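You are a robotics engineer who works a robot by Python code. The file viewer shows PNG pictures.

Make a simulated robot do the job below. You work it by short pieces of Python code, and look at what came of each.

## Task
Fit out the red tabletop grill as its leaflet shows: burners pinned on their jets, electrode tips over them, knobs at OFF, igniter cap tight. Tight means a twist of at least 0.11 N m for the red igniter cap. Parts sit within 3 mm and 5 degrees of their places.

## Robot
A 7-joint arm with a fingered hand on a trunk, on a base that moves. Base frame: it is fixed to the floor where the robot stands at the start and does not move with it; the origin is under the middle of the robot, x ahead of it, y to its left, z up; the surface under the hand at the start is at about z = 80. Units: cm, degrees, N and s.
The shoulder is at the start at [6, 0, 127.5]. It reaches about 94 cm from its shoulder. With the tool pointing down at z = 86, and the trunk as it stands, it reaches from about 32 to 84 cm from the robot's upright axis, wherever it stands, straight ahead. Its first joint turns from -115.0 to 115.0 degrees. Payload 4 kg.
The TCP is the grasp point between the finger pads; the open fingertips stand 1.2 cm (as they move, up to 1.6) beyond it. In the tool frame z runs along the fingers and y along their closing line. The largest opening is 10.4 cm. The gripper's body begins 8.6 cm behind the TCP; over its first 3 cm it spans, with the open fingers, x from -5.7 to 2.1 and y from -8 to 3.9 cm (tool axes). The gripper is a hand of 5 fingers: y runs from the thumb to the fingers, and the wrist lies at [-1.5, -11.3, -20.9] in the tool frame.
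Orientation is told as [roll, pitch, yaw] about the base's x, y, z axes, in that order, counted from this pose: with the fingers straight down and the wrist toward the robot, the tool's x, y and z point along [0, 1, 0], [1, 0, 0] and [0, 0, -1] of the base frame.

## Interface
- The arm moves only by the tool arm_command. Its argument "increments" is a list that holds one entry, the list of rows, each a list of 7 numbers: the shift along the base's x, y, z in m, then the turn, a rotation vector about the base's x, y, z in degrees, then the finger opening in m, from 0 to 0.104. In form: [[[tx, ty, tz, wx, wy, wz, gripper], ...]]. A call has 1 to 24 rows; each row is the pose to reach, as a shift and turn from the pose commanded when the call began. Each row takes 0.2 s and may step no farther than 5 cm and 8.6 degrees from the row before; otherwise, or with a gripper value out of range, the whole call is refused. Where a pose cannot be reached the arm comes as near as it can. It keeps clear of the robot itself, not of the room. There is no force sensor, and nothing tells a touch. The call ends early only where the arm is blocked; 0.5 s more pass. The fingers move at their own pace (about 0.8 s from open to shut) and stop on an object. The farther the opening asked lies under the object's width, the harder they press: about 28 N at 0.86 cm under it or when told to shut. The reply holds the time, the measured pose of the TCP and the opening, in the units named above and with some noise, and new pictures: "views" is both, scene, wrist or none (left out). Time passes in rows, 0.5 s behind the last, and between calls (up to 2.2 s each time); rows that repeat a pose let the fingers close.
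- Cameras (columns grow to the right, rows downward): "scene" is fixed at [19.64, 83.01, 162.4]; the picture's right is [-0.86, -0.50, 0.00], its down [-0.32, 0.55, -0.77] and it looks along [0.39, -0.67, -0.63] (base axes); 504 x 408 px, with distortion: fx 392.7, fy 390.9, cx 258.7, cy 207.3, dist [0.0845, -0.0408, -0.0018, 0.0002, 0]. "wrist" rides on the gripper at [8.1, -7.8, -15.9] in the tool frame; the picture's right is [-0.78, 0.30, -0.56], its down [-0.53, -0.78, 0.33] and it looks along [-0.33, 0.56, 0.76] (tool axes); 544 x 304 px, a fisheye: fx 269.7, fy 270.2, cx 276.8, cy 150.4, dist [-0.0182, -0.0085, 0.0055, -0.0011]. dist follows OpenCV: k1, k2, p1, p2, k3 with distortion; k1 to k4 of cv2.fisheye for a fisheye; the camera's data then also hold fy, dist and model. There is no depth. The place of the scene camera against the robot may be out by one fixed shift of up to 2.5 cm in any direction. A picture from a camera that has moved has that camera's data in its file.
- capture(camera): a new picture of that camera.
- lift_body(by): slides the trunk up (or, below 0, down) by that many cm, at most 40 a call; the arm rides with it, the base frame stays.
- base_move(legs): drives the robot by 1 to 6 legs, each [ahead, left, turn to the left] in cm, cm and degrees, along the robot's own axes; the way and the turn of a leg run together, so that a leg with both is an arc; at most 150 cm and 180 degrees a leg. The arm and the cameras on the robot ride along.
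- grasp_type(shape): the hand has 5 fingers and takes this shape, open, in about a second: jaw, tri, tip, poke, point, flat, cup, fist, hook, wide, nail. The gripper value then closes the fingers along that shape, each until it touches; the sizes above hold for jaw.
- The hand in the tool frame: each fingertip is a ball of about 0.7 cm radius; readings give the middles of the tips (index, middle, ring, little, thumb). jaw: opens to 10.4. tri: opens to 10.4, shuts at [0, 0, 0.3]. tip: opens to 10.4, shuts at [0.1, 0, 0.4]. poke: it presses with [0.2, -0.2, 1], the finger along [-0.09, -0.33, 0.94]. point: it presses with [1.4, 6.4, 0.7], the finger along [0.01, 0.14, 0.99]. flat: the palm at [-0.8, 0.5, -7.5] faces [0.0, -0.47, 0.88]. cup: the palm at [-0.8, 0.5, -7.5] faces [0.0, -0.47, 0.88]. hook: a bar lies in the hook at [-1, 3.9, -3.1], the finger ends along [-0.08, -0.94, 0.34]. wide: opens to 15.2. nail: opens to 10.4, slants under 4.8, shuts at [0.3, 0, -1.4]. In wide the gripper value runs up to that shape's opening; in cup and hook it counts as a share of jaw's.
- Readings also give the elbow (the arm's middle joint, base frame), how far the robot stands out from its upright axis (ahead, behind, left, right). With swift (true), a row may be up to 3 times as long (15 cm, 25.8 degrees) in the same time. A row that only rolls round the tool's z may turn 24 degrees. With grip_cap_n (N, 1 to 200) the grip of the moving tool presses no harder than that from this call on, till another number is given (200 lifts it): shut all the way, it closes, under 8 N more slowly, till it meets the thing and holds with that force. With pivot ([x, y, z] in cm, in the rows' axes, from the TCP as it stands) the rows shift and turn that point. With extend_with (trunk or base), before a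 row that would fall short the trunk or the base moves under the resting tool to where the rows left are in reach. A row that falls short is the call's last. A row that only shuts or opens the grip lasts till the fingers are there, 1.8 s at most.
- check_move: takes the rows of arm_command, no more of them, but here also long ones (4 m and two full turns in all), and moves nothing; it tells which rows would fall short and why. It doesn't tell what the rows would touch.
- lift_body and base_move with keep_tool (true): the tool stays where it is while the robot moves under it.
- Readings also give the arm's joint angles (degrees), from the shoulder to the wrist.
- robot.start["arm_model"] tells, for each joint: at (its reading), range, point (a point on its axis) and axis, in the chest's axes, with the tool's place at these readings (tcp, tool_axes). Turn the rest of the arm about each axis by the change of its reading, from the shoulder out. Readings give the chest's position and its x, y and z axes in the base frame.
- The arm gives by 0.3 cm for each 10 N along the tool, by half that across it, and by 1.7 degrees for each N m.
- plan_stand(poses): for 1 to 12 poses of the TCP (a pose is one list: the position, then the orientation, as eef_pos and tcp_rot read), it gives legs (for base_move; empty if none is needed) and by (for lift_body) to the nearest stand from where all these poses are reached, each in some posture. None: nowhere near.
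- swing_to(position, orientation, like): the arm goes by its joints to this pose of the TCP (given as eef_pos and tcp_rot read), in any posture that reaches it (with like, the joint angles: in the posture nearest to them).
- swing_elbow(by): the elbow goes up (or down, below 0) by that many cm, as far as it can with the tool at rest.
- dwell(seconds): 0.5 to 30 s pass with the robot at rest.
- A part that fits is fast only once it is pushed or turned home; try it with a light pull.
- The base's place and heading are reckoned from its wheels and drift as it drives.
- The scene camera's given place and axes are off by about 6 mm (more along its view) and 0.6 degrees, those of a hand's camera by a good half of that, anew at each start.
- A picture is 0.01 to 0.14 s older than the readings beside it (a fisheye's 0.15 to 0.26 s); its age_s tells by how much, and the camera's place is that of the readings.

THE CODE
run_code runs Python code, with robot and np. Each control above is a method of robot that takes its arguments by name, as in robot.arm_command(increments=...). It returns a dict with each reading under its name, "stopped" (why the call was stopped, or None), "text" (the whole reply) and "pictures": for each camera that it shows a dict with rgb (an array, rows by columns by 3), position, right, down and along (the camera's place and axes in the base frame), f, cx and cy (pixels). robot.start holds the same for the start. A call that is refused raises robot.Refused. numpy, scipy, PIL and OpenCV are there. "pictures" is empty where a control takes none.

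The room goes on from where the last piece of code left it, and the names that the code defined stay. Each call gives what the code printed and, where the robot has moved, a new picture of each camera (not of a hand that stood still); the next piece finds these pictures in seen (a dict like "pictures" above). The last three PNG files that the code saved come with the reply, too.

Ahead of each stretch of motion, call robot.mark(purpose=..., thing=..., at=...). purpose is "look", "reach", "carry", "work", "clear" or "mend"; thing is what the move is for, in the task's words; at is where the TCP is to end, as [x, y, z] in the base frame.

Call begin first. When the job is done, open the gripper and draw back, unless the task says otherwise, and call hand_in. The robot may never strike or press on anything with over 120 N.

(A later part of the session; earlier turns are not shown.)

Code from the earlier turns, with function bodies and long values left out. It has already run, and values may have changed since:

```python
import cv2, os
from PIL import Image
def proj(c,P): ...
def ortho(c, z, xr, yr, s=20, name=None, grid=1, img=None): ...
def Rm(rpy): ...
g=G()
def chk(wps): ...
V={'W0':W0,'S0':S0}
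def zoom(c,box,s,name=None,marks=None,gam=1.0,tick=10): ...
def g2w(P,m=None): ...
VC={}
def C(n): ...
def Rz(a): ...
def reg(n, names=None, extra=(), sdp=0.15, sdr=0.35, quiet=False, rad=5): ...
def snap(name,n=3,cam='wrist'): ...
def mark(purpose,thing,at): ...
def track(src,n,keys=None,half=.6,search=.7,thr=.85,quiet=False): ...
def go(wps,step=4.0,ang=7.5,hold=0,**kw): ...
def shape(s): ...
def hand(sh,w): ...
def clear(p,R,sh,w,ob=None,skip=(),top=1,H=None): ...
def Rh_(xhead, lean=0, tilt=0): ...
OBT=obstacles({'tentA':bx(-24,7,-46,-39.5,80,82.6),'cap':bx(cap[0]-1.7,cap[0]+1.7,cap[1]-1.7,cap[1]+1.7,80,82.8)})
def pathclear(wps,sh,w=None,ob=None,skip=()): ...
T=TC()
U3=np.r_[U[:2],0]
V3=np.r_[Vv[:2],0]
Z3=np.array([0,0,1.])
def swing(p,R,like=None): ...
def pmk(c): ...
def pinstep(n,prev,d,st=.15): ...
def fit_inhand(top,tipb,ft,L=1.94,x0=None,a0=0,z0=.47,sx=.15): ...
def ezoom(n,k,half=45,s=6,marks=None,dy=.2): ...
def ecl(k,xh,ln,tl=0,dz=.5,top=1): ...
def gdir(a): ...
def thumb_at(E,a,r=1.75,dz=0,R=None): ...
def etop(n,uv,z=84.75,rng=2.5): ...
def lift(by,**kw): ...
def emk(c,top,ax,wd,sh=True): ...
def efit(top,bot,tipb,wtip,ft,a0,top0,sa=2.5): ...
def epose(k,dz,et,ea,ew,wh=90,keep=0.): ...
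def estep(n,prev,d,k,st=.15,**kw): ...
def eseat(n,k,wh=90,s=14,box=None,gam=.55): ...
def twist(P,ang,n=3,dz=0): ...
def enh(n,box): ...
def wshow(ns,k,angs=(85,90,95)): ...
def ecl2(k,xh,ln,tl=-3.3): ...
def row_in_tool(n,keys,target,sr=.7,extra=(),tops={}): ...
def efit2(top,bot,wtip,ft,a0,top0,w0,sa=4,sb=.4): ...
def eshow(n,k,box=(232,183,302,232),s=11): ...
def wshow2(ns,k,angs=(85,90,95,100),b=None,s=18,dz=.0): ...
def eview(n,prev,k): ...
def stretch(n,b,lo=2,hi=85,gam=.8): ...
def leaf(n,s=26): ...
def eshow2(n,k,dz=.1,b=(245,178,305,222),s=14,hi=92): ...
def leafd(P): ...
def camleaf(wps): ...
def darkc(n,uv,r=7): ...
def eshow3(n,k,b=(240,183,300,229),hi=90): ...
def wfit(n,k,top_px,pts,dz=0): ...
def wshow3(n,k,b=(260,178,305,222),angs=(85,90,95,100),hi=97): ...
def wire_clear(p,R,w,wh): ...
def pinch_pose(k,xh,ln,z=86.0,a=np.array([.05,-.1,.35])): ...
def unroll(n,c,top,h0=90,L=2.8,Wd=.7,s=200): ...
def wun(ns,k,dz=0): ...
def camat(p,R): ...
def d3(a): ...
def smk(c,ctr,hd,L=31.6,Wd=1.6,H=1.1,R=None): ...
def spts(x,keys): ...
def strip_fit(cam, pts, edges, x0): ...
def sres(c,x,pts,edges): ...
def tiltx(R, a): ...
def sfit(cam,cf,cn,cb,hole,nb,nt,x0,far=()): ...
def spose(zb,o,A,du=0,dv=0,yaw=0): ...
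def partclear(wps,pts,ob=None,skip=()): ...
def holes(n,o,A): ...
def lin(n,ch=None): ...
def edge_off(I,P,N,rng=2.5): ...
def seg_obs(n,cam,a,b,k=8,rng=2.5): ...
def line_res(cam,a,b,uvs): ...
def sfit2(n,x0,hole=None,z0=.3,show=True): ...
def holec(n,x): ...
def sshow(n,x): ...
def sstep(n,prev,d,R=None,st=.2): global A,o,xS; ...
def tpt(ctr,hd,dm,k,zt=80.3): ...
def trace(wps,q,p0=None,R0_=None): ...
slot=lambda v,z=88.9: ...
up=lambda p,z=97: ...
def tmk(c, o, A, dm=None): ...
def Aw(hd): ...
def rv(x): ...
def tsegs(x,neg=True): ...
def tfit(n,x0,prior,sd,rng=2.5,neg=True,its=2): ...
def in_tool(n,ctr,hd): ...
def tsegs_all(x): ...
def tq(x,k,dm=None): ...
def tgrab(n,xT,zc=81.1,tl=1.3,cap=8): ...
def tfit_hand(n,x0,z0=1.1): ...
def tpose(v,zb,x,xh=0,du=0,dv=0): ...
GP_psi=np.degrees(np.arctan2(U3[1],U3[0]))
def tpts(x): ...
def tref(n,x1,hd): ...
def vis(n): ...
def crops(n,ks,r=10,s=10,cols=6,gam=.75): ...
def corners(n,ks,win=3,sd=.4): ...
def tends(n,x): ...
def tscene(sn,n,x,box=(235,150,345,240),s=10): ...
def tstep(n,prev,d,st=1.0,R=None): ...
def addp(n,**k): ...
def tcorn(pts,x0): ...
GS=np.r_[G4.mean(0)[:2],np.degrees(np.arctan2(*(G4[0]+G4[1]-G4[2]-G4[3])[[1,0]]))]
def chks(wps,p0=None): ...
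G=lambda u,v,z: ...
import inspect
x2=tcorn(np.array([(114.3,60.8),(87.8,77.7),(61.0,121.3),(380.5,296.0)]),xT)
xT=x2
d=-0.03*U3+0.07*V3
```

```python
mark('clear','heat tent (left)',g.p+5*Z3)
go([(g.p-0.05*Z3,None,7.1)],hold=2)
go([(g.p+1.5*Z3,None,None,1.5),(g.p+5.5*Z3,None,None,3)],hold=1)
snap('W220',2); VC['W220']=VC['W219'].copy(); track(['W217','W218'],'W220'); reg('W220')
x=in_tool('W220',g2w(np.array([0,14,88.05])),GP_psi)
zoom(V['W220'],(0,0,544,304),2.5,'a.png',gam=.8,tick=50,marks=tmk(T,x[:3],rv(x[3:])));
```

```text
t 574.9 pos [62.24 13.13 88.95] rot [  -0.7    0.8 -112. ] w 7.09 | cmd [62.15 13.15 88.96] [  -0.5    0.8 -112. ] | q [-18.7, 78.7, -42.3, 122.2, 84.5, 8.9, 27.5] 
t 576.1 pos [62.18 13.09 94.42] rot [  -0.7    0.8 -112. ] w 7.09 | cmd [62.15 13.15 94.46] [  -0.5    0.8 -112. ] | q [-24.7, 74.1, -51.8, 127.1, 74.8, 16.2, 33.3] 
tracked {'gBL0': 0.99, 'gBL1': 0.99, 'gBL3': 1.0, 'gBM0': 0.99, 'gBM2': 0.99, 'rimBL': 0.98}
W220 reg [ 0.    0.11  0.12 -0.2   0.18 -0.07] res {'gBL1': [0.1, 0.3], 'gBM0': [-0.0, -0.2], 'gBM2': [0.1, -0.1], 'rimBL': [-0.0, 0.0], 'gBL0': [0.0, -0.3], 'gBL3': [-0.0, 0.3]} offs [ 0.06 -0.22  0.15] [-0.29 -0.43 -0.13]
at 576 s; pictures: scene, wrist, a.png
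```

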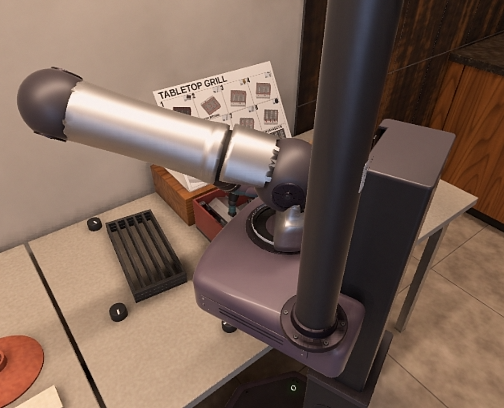

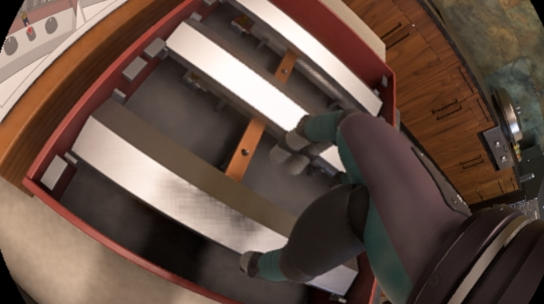

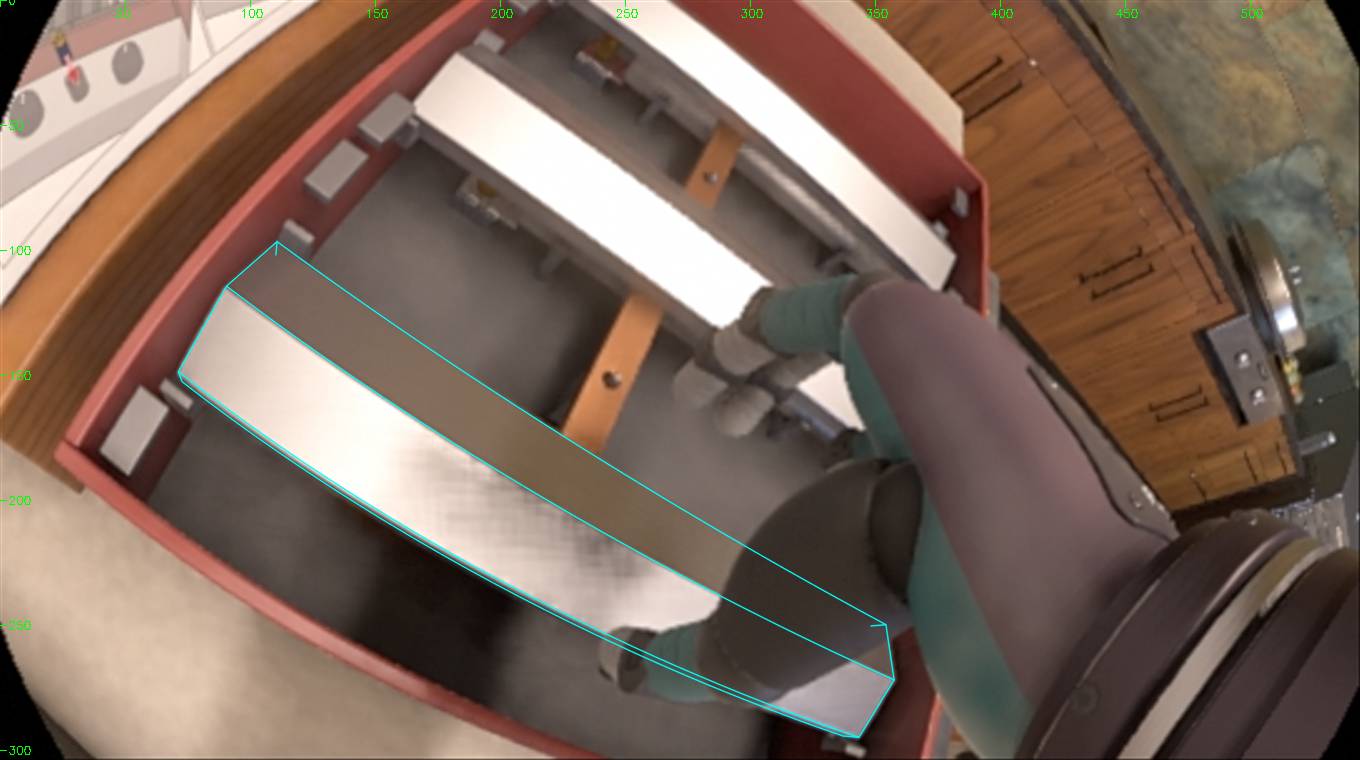

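```python
OBT.pop('tentC',None) if isinstance(OBT,dict) else None
print(type(OBT), OBT)
print(GS, [k for k in V.keys()][-40:])
zoom(V['W214'],(0,0,544,304),2.5,'a.png',gam=.6,tick=50);
zoom(V['W216'],(0,0,544,304),2.5,'b.png',gam=.6,tick=50);
snap('S221',3,'scene'); zoom(V['S221'],(70,190,220,340),6,'c.png',gam=.6,tick=20);
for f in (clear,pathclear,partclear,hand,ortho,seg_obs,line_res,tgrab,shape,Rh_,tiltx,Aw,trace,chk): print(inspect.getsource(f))
```

```text
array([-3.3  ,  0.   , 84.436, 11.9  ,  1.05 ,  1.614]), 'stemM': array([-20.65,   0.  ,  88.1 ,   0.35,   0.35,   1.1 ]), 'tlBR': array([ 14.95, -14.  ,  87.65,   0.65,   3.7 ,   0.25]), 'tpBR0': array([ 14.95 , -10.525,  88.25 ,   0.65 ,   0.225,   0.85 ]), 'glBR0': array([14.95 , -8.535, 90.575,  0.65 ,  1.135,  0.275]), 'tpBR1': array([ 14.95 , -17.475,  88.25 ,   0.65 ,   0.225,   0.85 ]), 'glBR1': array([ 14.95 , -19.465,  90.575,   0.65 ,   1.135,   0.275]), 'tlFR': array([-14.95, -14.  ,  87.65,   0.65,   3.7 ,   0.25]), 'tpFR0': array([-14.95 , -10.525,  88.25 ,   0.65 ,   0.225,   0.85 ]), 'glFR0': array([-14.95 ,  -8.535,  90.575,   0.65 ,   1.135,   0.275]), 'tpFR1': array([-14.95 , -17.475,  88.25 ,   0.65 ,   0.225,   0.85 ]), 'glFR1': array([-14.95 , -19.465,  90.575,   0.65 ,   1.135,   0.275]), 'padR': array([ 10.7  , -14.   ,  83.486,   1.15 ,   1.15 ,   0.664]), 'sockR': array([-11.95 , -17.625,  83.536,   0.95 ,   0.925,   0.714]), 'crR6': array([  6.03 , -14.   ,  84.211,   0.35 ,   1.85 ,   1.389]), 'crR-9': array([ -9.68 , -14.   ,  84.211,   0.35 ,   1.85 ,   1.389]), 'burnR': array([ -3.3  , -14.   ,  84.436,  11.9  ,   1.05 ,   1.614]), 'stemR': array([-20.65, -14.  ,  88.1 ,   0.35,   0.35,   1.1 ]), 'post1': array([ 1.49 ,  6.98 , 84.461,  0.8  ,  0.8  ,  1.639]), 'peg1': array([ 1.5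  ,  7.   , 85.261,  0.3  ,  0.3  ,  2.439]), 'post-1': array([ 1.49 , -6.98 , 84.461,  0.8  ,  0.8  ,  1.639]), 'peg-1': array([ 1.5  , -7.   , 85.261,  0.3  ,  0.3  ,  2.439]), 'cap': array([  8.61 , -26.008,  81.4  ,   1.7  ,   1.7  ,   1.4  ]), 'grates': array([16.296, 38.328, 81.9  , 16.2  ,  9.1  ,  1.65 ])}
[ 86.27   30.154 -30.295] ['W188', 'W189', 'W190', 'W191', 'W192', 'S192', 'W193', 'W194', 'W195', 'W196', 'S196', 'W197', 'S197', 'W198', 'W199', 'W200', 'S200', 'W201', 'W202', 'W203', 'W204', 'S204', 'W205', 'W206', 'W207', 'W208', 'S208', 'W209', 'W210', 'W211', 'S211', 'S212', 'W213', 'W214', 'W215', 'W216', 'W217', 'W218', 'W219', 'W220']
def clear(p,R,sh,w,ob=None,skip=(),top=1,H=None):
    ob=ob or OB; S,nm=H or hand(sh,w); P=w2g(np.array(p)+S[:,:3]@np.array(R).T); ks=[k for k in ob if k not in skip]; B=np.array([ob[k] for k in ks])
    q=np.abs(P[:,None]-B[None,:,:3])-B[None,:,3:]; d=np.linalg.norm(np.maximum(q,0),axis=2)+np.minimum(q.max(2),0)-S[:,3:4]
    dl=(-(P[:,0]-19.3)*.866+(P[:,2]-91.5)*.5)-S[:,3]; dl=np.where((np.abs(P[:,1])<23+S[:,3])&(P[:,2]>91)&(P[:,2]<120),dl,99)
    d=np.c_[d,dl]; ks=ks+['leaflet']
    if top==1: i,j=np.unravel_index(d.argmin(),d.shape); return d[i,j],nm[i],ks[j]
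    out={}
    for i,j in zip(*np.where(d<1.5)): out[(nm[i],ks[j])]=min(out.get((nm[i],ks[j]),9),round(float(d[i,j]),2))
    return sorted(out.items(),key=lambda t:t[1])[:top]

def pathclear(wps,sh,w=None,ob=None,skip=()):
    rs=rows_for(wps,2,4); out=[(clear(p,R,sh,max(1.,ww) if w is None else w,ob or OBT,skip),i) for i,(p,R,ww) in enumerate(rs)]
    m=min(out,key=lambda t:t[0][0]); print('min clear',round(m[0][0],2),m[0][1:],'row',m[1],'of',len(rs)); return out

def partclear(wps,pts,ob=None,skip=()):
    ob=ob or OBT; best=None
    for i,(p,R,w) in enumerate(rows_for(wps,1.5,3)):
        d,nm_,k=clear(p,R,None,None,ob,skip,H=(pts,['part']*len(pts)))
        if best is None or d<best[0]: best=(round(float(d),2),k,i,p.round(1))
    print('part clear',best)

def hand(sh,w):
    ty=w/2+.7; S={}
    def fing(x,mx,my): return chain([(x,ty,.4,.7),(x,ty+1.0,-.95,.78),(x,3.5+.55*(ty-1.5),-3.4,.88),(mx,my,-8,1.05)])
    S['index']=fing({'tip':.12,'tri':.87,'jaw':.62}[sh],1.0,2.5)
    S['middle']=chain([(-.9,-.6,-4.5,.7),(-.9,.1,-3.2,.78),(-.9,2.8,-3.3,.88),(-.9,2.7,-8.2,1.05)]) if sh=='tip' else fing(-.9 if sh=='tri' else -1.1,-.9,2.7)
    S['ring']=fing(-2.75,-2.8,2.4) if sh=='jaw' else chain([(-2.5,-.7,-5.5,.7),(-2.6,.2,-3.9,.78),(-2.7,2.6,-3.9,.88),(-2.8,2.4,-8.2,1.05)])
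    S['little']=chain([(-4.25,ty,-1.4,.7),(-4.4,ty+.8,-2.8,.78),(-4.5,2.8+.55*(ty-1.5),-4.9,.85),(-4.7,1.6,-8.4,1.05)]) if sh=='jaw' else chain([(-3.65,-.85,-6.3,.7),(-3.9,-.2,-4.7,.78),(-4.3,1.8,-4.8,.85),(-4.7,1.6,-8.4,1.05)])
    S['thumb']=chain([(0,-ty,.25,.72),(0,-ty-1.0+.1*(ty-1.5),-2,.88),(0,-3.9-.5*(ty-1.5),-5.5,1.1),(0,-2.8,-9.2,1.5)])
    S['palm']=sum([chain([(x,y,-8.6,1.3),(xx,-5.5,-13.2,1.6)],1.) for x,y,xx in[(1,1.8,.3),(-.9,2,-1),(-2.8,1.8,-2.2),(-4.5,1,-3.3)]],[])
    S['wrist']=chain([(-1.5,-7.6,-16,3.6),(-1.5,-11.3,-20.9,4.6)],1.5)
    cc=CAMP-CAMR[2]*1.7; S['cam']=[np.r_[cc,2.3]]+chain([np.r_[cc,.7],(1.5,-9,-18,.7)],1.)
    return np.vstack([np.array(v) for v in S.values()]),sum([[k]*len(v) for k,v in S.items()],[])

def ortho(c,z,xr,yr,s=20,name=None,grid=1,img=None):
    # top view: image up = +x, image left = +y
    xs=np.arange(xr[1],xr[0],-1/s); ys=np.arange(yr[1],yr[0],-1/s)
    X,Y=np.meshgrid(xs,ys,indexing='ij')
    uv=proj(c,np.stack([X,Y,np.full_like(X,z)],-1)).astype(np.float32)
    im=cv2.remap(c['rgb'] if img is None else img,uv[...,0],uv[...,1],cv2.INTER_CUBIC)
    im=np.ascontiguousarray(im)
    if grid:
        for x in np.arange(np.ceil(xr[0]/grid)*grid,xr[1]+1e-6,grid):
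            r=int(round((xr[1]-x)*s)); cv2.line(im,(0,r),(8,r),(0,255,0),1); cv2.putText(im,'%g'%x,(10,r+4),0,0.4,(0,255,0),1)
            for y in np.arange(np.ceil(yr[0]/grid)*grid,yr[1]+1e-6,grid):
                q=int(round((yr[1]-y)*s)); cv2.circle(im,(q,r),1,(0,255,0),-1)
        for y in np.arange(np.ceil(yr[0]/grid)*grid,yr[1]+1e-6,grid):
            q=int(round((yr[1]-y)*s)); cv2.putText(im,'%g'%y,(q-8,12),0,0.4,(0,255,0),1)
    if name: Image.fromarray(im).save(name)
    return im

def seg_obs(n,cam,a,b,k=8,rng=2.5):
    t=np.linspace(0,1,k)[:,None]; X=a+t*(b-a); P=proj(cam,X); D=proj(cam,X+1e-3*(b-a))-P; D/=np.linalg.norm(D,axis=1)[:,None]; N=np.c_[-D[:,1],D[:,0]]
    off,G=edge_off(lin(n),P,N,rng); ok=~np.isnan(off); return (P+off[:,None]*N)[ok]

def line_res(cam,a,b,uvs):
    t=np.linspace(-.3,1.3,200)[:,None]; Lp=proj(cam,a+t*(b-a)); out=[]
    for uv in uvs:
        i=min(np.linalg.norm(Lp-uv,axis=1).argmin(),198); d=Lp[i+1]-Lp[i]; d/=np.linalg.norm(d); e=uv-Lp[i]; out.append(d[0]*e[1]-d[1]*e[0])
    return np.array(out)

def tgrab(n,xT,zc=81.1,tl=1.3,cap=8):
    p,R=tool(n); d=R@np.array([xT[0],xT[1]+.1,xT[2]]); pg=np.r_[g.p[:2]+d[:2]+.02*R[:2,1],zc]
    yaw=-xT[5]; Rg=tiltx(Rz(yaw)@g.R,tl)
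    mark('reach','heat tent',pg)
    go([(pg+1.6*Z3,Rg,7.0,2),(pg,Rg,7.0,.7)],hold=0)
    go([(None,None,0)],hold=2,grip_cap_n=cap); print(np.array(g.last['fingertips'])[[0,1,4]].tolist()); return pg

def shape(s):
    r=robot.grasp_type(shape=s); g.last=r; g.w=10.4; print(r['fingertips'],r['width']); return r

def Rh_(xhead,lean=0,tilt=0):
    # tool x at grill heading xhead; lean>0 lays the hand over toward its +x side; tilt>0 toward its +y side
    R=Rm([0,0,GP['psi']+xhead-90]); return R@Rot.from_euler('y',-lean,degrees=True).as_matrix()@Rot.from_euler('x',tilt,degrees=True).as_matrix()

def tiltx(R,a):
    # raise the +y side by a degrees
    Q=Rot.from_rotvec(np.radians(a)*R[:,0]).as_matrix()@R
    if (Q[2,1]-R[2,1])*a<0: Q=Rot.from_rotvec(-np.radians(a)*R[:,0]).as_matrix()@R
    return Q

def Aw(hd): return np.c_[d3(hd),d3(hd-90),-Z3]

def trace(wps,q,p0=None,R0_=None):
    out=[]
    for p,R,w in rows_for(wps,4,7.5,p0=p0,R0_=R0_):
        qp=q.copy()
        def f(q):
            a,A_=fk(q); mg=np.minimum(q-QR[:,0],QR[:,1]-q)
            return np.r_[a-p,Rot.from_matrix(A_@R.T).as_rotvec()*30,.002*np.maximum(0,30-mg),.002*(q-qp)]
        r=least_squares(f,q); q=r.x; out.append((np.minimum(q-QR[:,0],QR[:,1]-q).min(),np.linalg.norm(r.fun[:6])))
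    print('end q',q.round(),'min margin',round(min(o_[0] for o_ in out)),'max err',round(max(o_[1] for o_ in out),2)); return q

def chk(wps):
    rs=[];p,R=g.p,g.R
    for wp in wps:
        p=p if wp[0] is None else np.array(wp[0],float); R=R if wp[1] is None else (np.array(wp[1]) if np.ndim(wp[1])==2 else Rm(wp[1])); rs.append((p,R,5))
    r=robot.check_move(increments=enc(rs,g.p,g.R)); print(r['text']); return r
at 576 s; pictures: a.png, b.png, c.png
```

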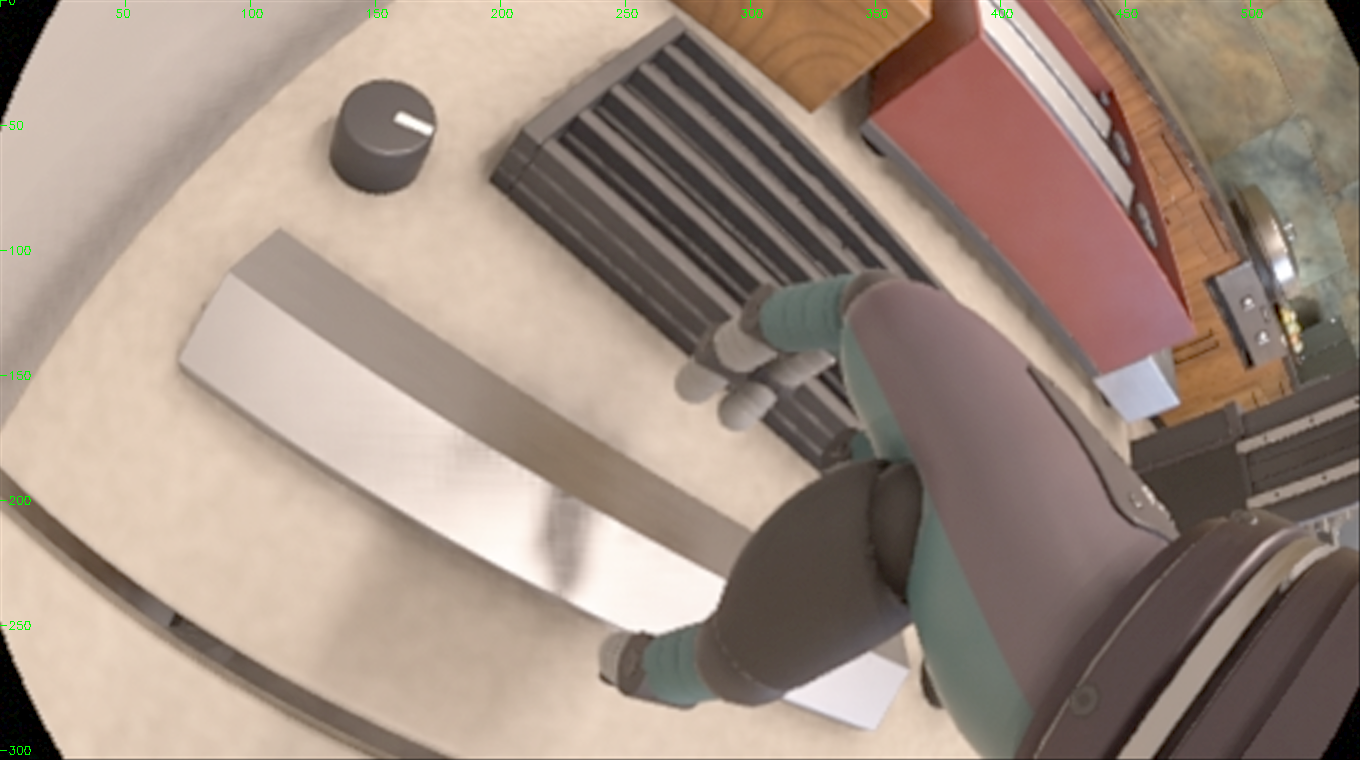

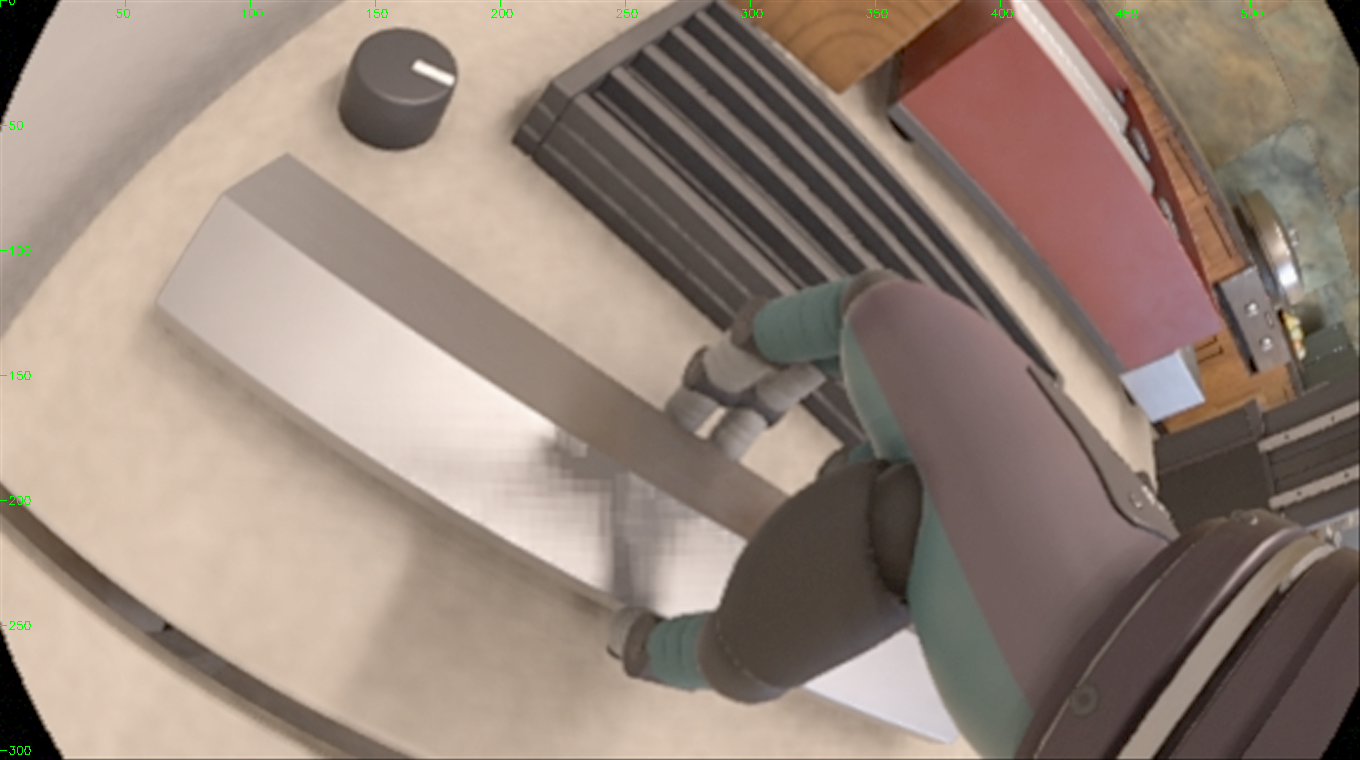

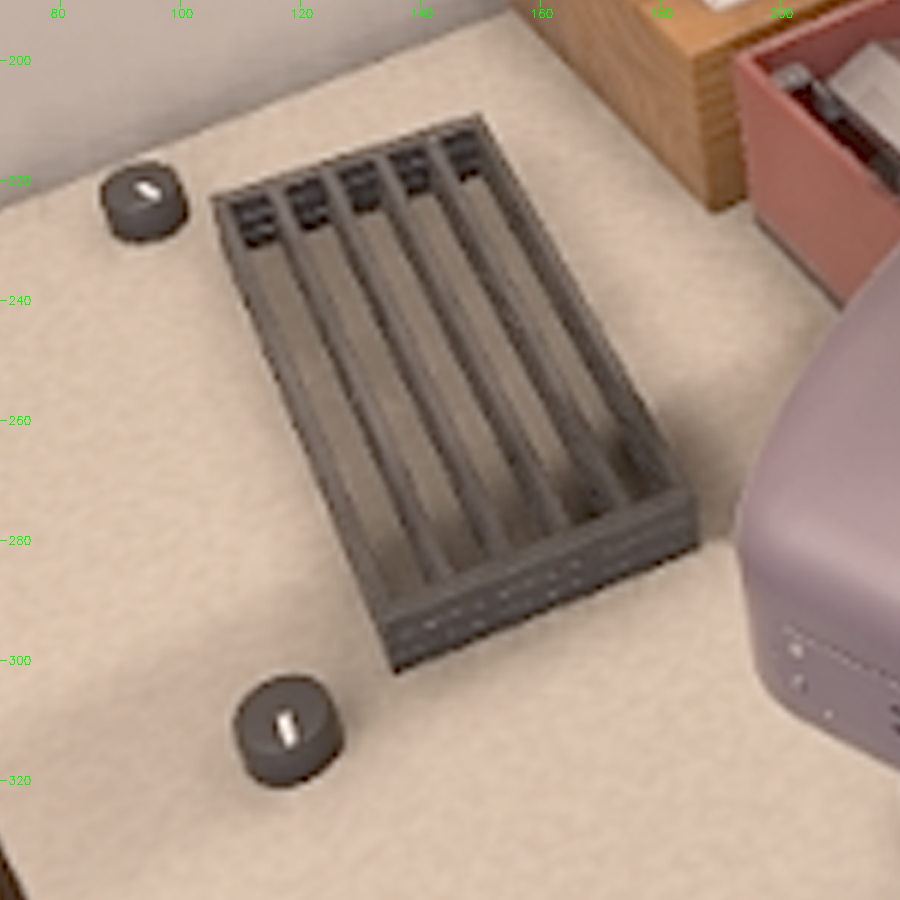

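```python
zoom(V['W214'],(190,0,310,110),9,'a.png',gam=.5,tick=10);
zoom(V['W216'],(200,0,320,110),9,'b.png',gam=.5,tick=10);
zoom(V['W213'],(0,0,544,304),2.5,'c.png',gam=.6,tick=50);
```

```text
at 576 s; pictures: a.png, b.png, c.png
```

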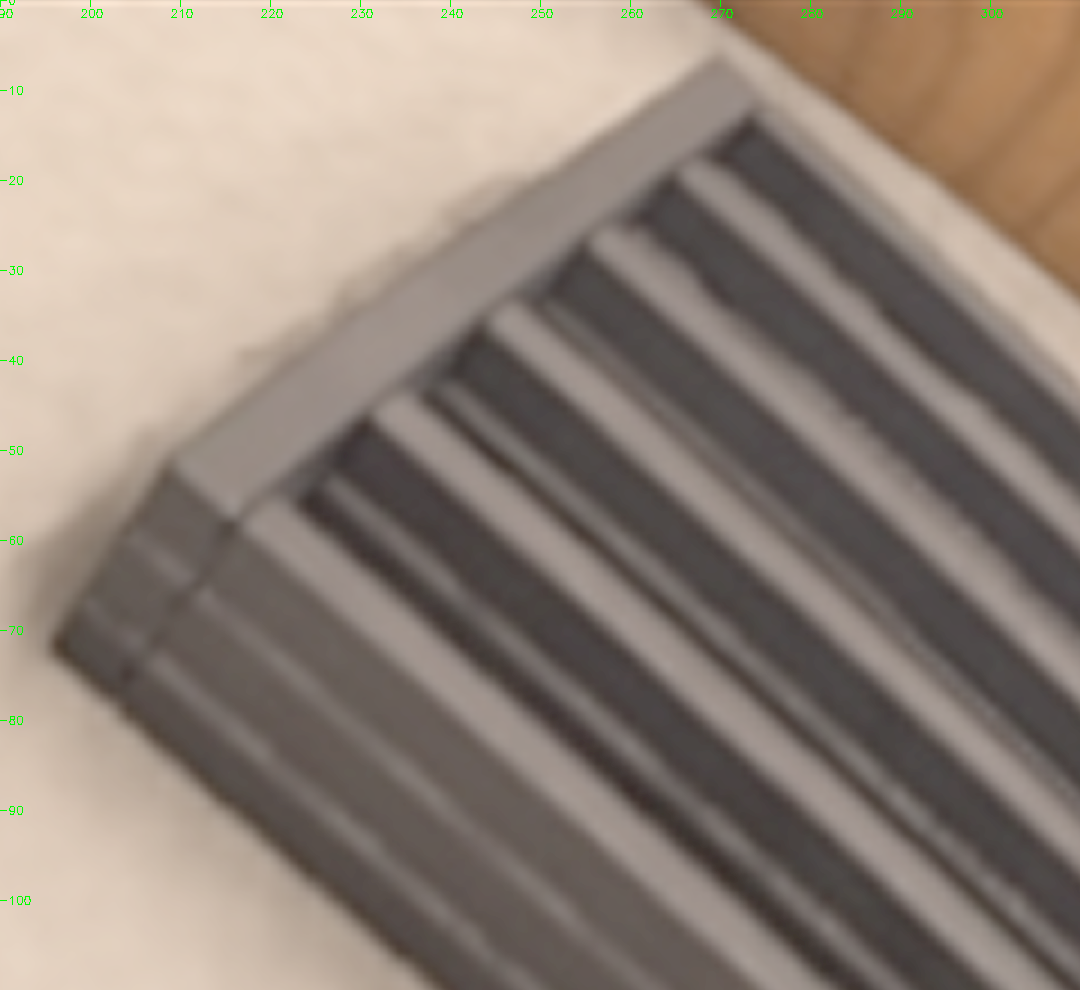

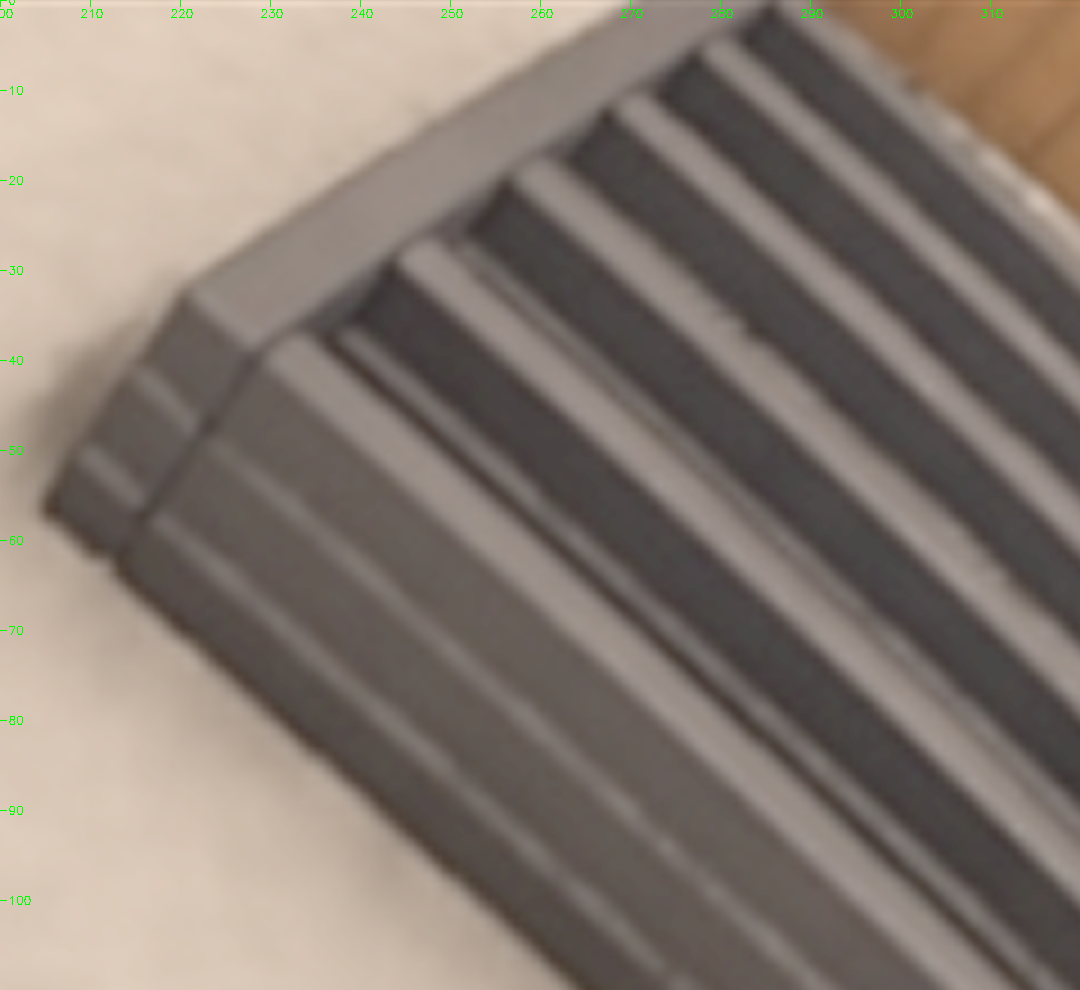

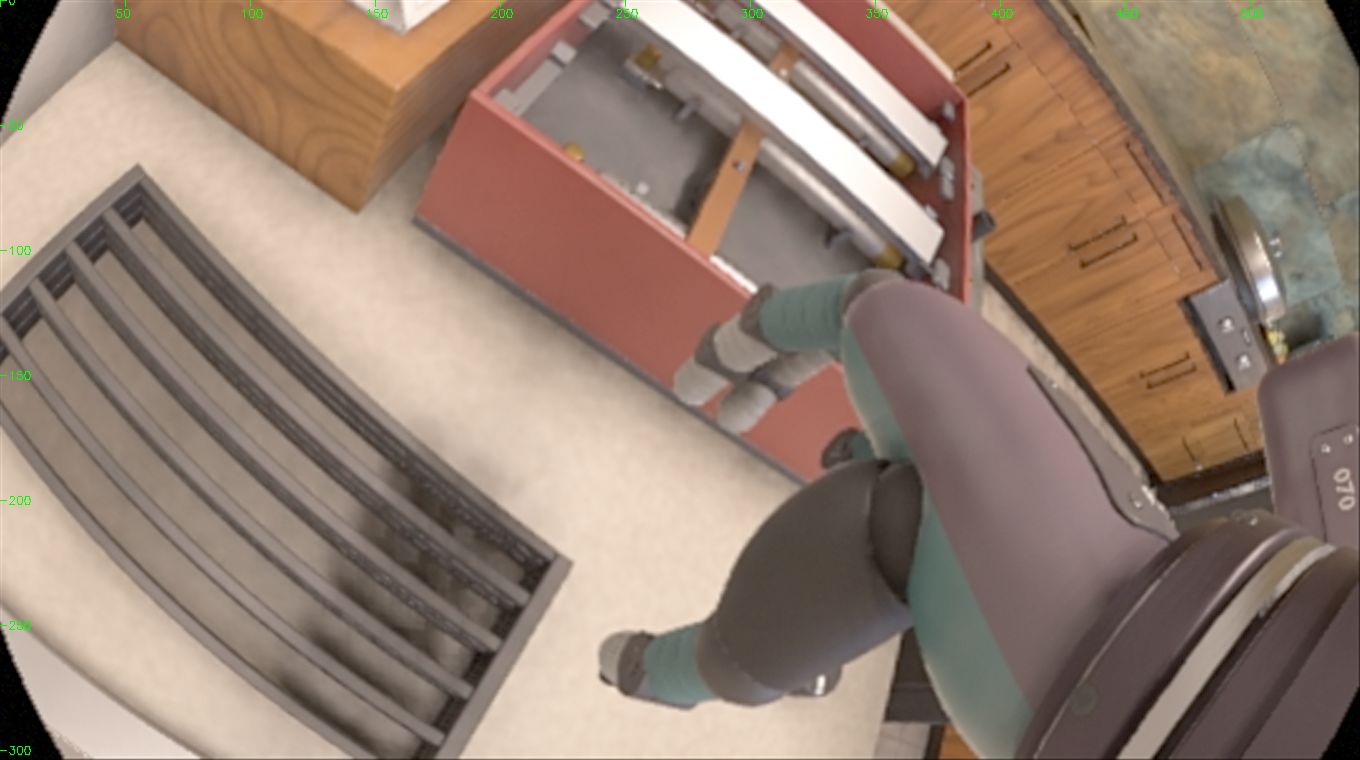

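```python
L=[]
for k,c in V.items():
    if k[0]=='W' and 'rd' in c and 'fingertips' in c['rd']:
        ft=np.array(c['rd']['fingertips']); L.append((k,round(c['rd']['width'],1),ft[0].round(2).tolist(),ft[1].round(1).tolist()))
seenw=set()
for l in L:
    key=(round(l[1]),l[3][1]>0.5)
    if key not in seenw: seenw.add(key); print(l)
def yzview(n,x=0.87,s=60,yr=(-8,8),zr=(-9,2)):
    ys=np.arange(yr[0],yr[1],1/s); zs=np.arange(zr[0],zr[1],1/s); Zz,Yy=np.meshgrid(zs,ys,indexing='ij')
    uv=proj(T,np.stack([np.full_like(Yy,x),Yy,Zz],-1)).astype(np.float32)
    im=np.ascontiguousarray((255*(cv2.remap(V[n]['rgb'],uv[...,0],uv[...,1],cv2.INTER_CUBIC)/255.)**.7).astype(np.uint8))
    for y in range(int(yr[0]),int(yr[1])+1):
        cv2.putText(im,str(y),(int((y-yr[0])*s),12),0,.4,(0,255,0),1)
        for z in range(int(zr[0]),int(zr[1])+1): cv2.circle(im,(int((y-yr[0])*s),int((z-zr[0])*s)),1,(0,255,0),-1); cv2.putText(im,str(z),(2,int((z-zr[0])*s)),0,.4,(0,255,0),1)
    ft=np.array(V[n]['rd']['fingertips'])
    for i in (0,4): cv2.circle(im,(int((ft[i,1]-yr[0])*s),int((ft[i,2]-zr[0])*s)),3,(255,0,0),-1)
    return im
Image.fromarray(yzview('W214')).save('a.png'); Image.fromarray(yzview('W216')).save('b.png')
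```

```text
('W0', 10.3, [0.64, 5.75, 0.23], [-1.1, 5.9, 0.4])
('W3', 7.0, [0.79, 4.17, 0.34], [-0.9, 4.2, 0.4])
('W4', 5.0, [0.91, 3.28, 0.41], [-0.9, 3.2, 0.4])
('W5', 2.0, [0.84, 1.47, 0.3], [-0.9, 1.4, 0.3])
('W11', 4.2, [0.87, 2.77, 0.43], [-0.9, 2.7, 0.4])
('W18', 3.4, [0.86, 2.44, 0.39], [-0.9, 2.4, 0.4])
('W28', 0.7, [0.81, 0.89, 0.38], [-0.9, 1.0, 0.4])
('W33', 0.4, [1.08, 1.08, 0.42], [-0.9, 0.8, 0.4])
('W44', 0.0, [0.99, 0.36, 0.43], [-0.8, -0.0, 0.3])
('W45', 9.2, [0.17, 5.47, 0.39], [-0.9, -0.6, -4.5])
('W46', 2.8, [0.12, 1.98, 0.38], [-0.9, -0.4, -4.7])
('W52', 1.8, [0.1, 1.28, 0.35], [-0.8, -0.4, -5.1])
('W57', 0.8, [0.16, 0.99, 0.46], [-0.7, -0.4, -5.3])
('W197', 7.5, [0.87, 4.41, 0.43], [-0.9, 4.4, 0.5])
at 576 s; pictures: a.png, b.png
```

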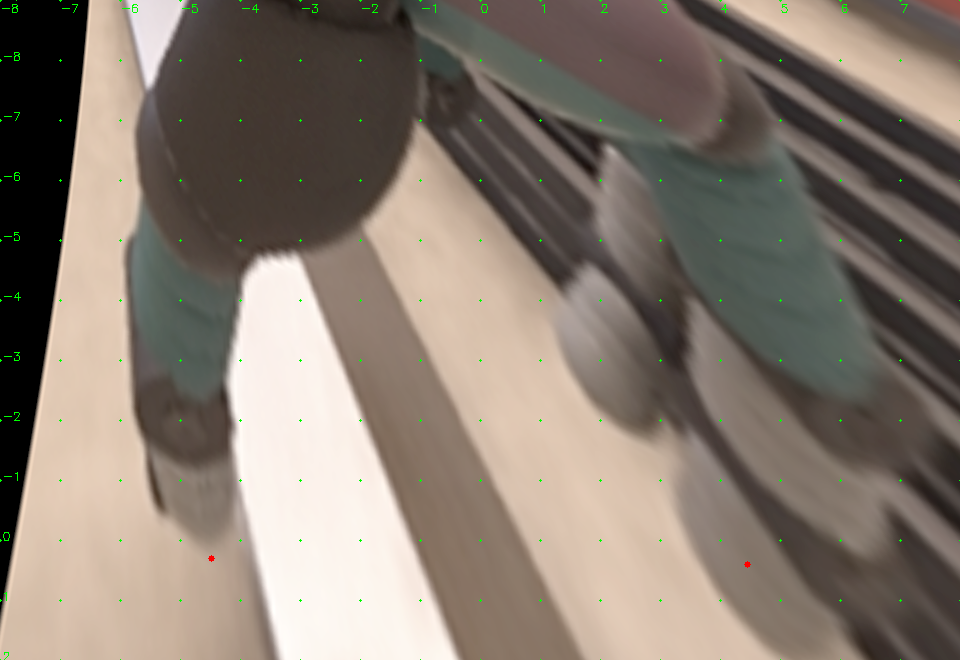

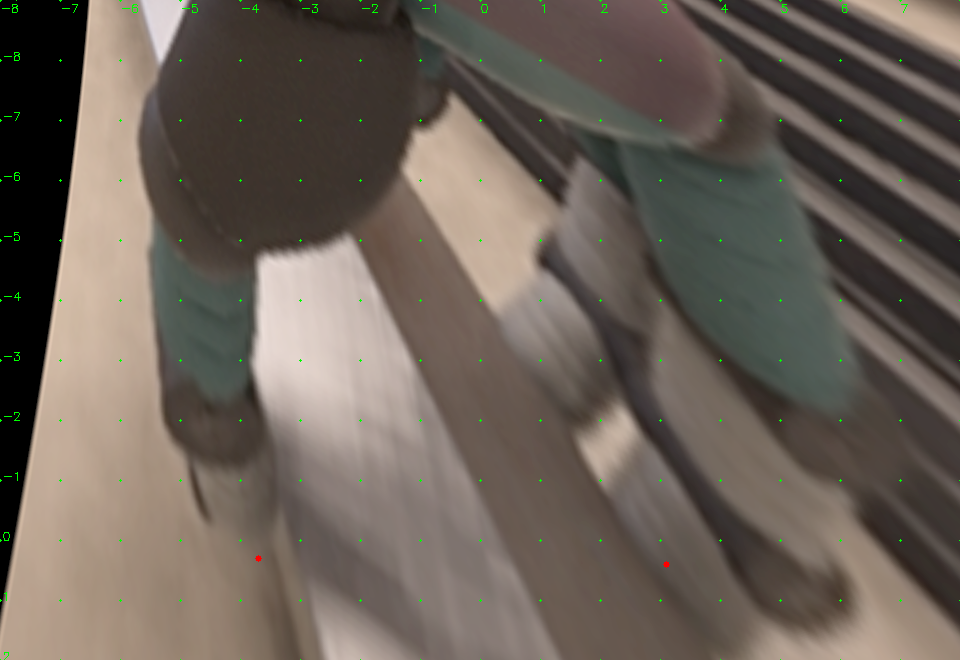

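```python
def ballmk(p,r,cam=None):
    cam=cam or T; a=np.array(p,float)-cam['position']; a/=np.linalg.norm(a); e1=np.cross(a,[0,0,1.]); e1/=np.linalg.norm(e1); e2=np.cross(a,e1); t=np.linspace(0,2*np.pi,40)[:,None]
    return proj(cam,np.array(p)+r*(np.cos(t)*e1+np.sin(t)*e2))
ims=[]
for n in ('W0','W214','W4','W216','W11','W18'):
    ft=np.array(V[n]['rd']['fingertips']); t=ft[0]
    m=[(ballmk(t,.7),(255,0,0))]
    for s,col in((15,(0,255,0)),(35,(0,255,255))):
        q=t+1.65*np.array([0,np.sin(np.radians(s)),-np.cos(np.radians(s))]); m.append((ballmk(q,.78),col))
    c=proj(T,t); im=zoom(V[n],(c[0]-20,c[1]-35,c[0]+35,c[1]+20),8,gam=.7,marks=m,tick=0); im=cv2.resize(im,(440,440)); cv2.putText(im,n+' %.1f'%t[1],(5,430),0,.6,(255,0,0),2); ims.append(im)
Image.fromarray(np.vstack([np.hstack(ims[:3]),np.hstack(ims[3:])])).save('a.png')
```

```text
at 576 s; pictures: a.png
```

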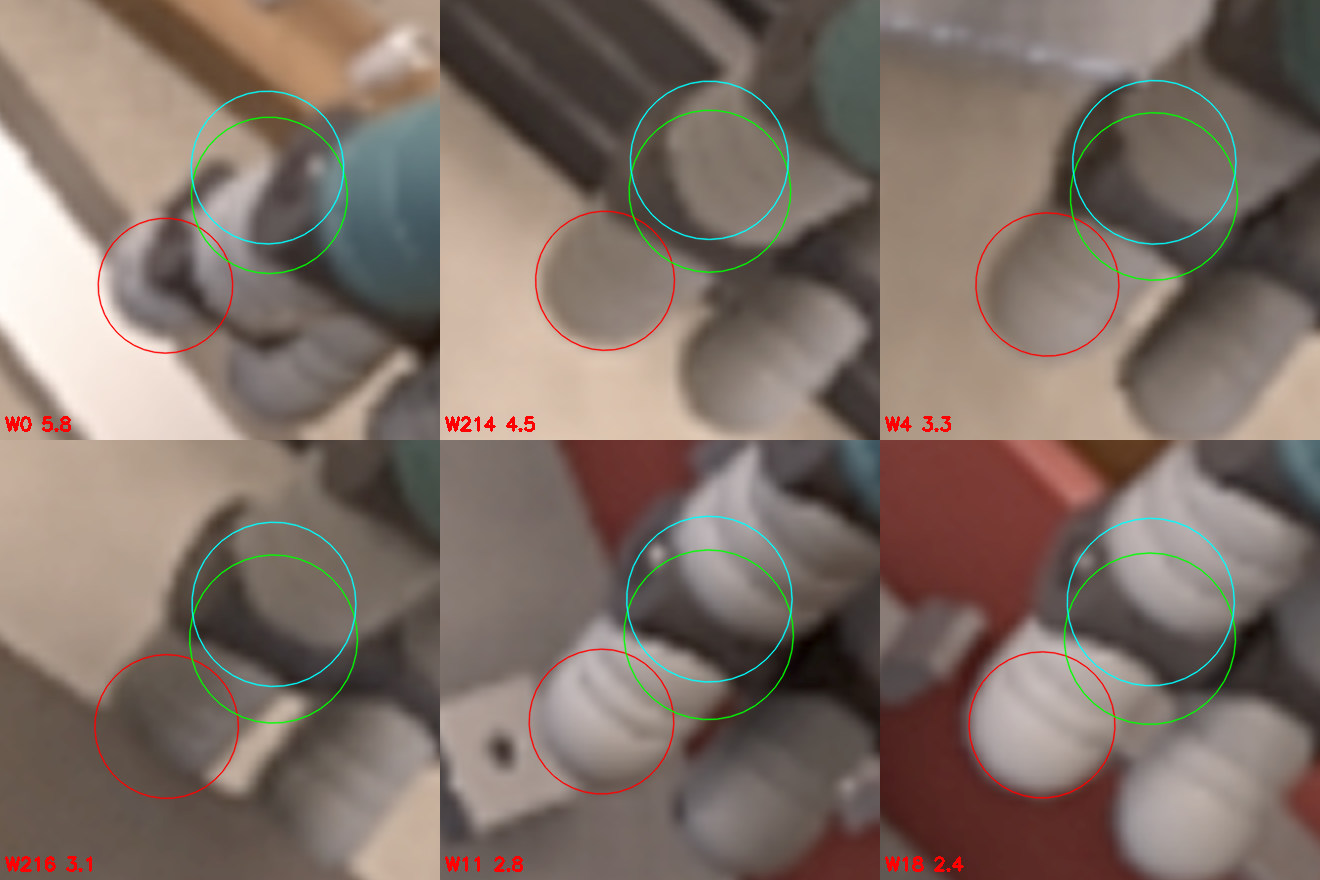

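```python
GD=np.array([30.6,13.7,1.08,0.75,1.0]) # L W H bar end
def gq(x,q): return x[:3]+rv(x[3:6])@np.array(q,float)   # grate frame: origin top centre, x along, y across, z DOWN
def bary(dm=None):
    L,W,H,b,e=GD if dm is None else dm; return np.linspace(-(W-b)/2,(W-b)/2,6)
def grmk(c,o,A,dm=None,full=True):
    L,W,H,b,e=GD if dm is None else dm; q=lambda x,y,z:o+A@np.array([x,y,z]); t=np.linspace(-1,1,30); m=[]
    for y in bary(dm):
        for s in(-1,1):
            yy=y+s*b/2; outer=abs(yy)>W/2-.01
            if outer or full: m.append(proj(c,np.array([q(a*(L/2 if outer else L/2-e),yy,0) for a in t])))
    for x in (L/2,-L/2,L/2-e,-L/2+e): m.append(proj(c,np.array([q(x,a*W/2,0) for a in t])))
    m.append(proj(c,np.array([q(a*L/2,-W/2,H) for a in t])))
    return m
RG=Rm([0,0,GS[2]-90]); pH=np.array([GS[0],GS[1],87.2])
wps=[(g.p+2.5*Z3+1.5*V3,None,7.6),(G(8,29,97),Rz(-4)@g.R,8.4),(pH+3.5*Z3-1*V3,RG,8.9),(pH,RG,8.9)]
pathclear(wps,'tri'); chk(wps); print(g.last['joints'] if 'joints' in g.last else g.last.keys())
zoom(V['W213'],(0,50,240,304),4,'a.png',gam=.6,marks=grmk(C('W213'),np.array([GS[0],GS[1],83.55]),Aw(GS[2])));
zoom(V['W214'],(180,0,390,200),5,'b.png',gam=.6,marks=grmk(C('W214'),np.array([GS[0],GS[1],83.55]),Aw(GS[2])));
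```

```text
min clear 2.55 ('index', 'grates') row 20 of 21
every row is in reach
fingertips at the last pose, as now bent (base frame): [[85.2, 25.9, 86.7], [83.6, 26.8, 86.7], [84.8, 31.8, 92.7], [83.9, 32.5, 93.3], [88.7, 33.7, 86.8]]
dict_keys(['stopped', 'text', 'time_s', 'eef_pos', 'tcp_rot', 'width', 'shape', 'fingertips', 'joint angles', 'elbow', "joints allow a turn about the tool's z of", 'trunk travel left (down, up)', 'robot x, y, heading', 'stands out', 'chest position', 'chest axes', 'pictures'])
at 576 s; pictures: scene, wrist, a.png, b.png
```

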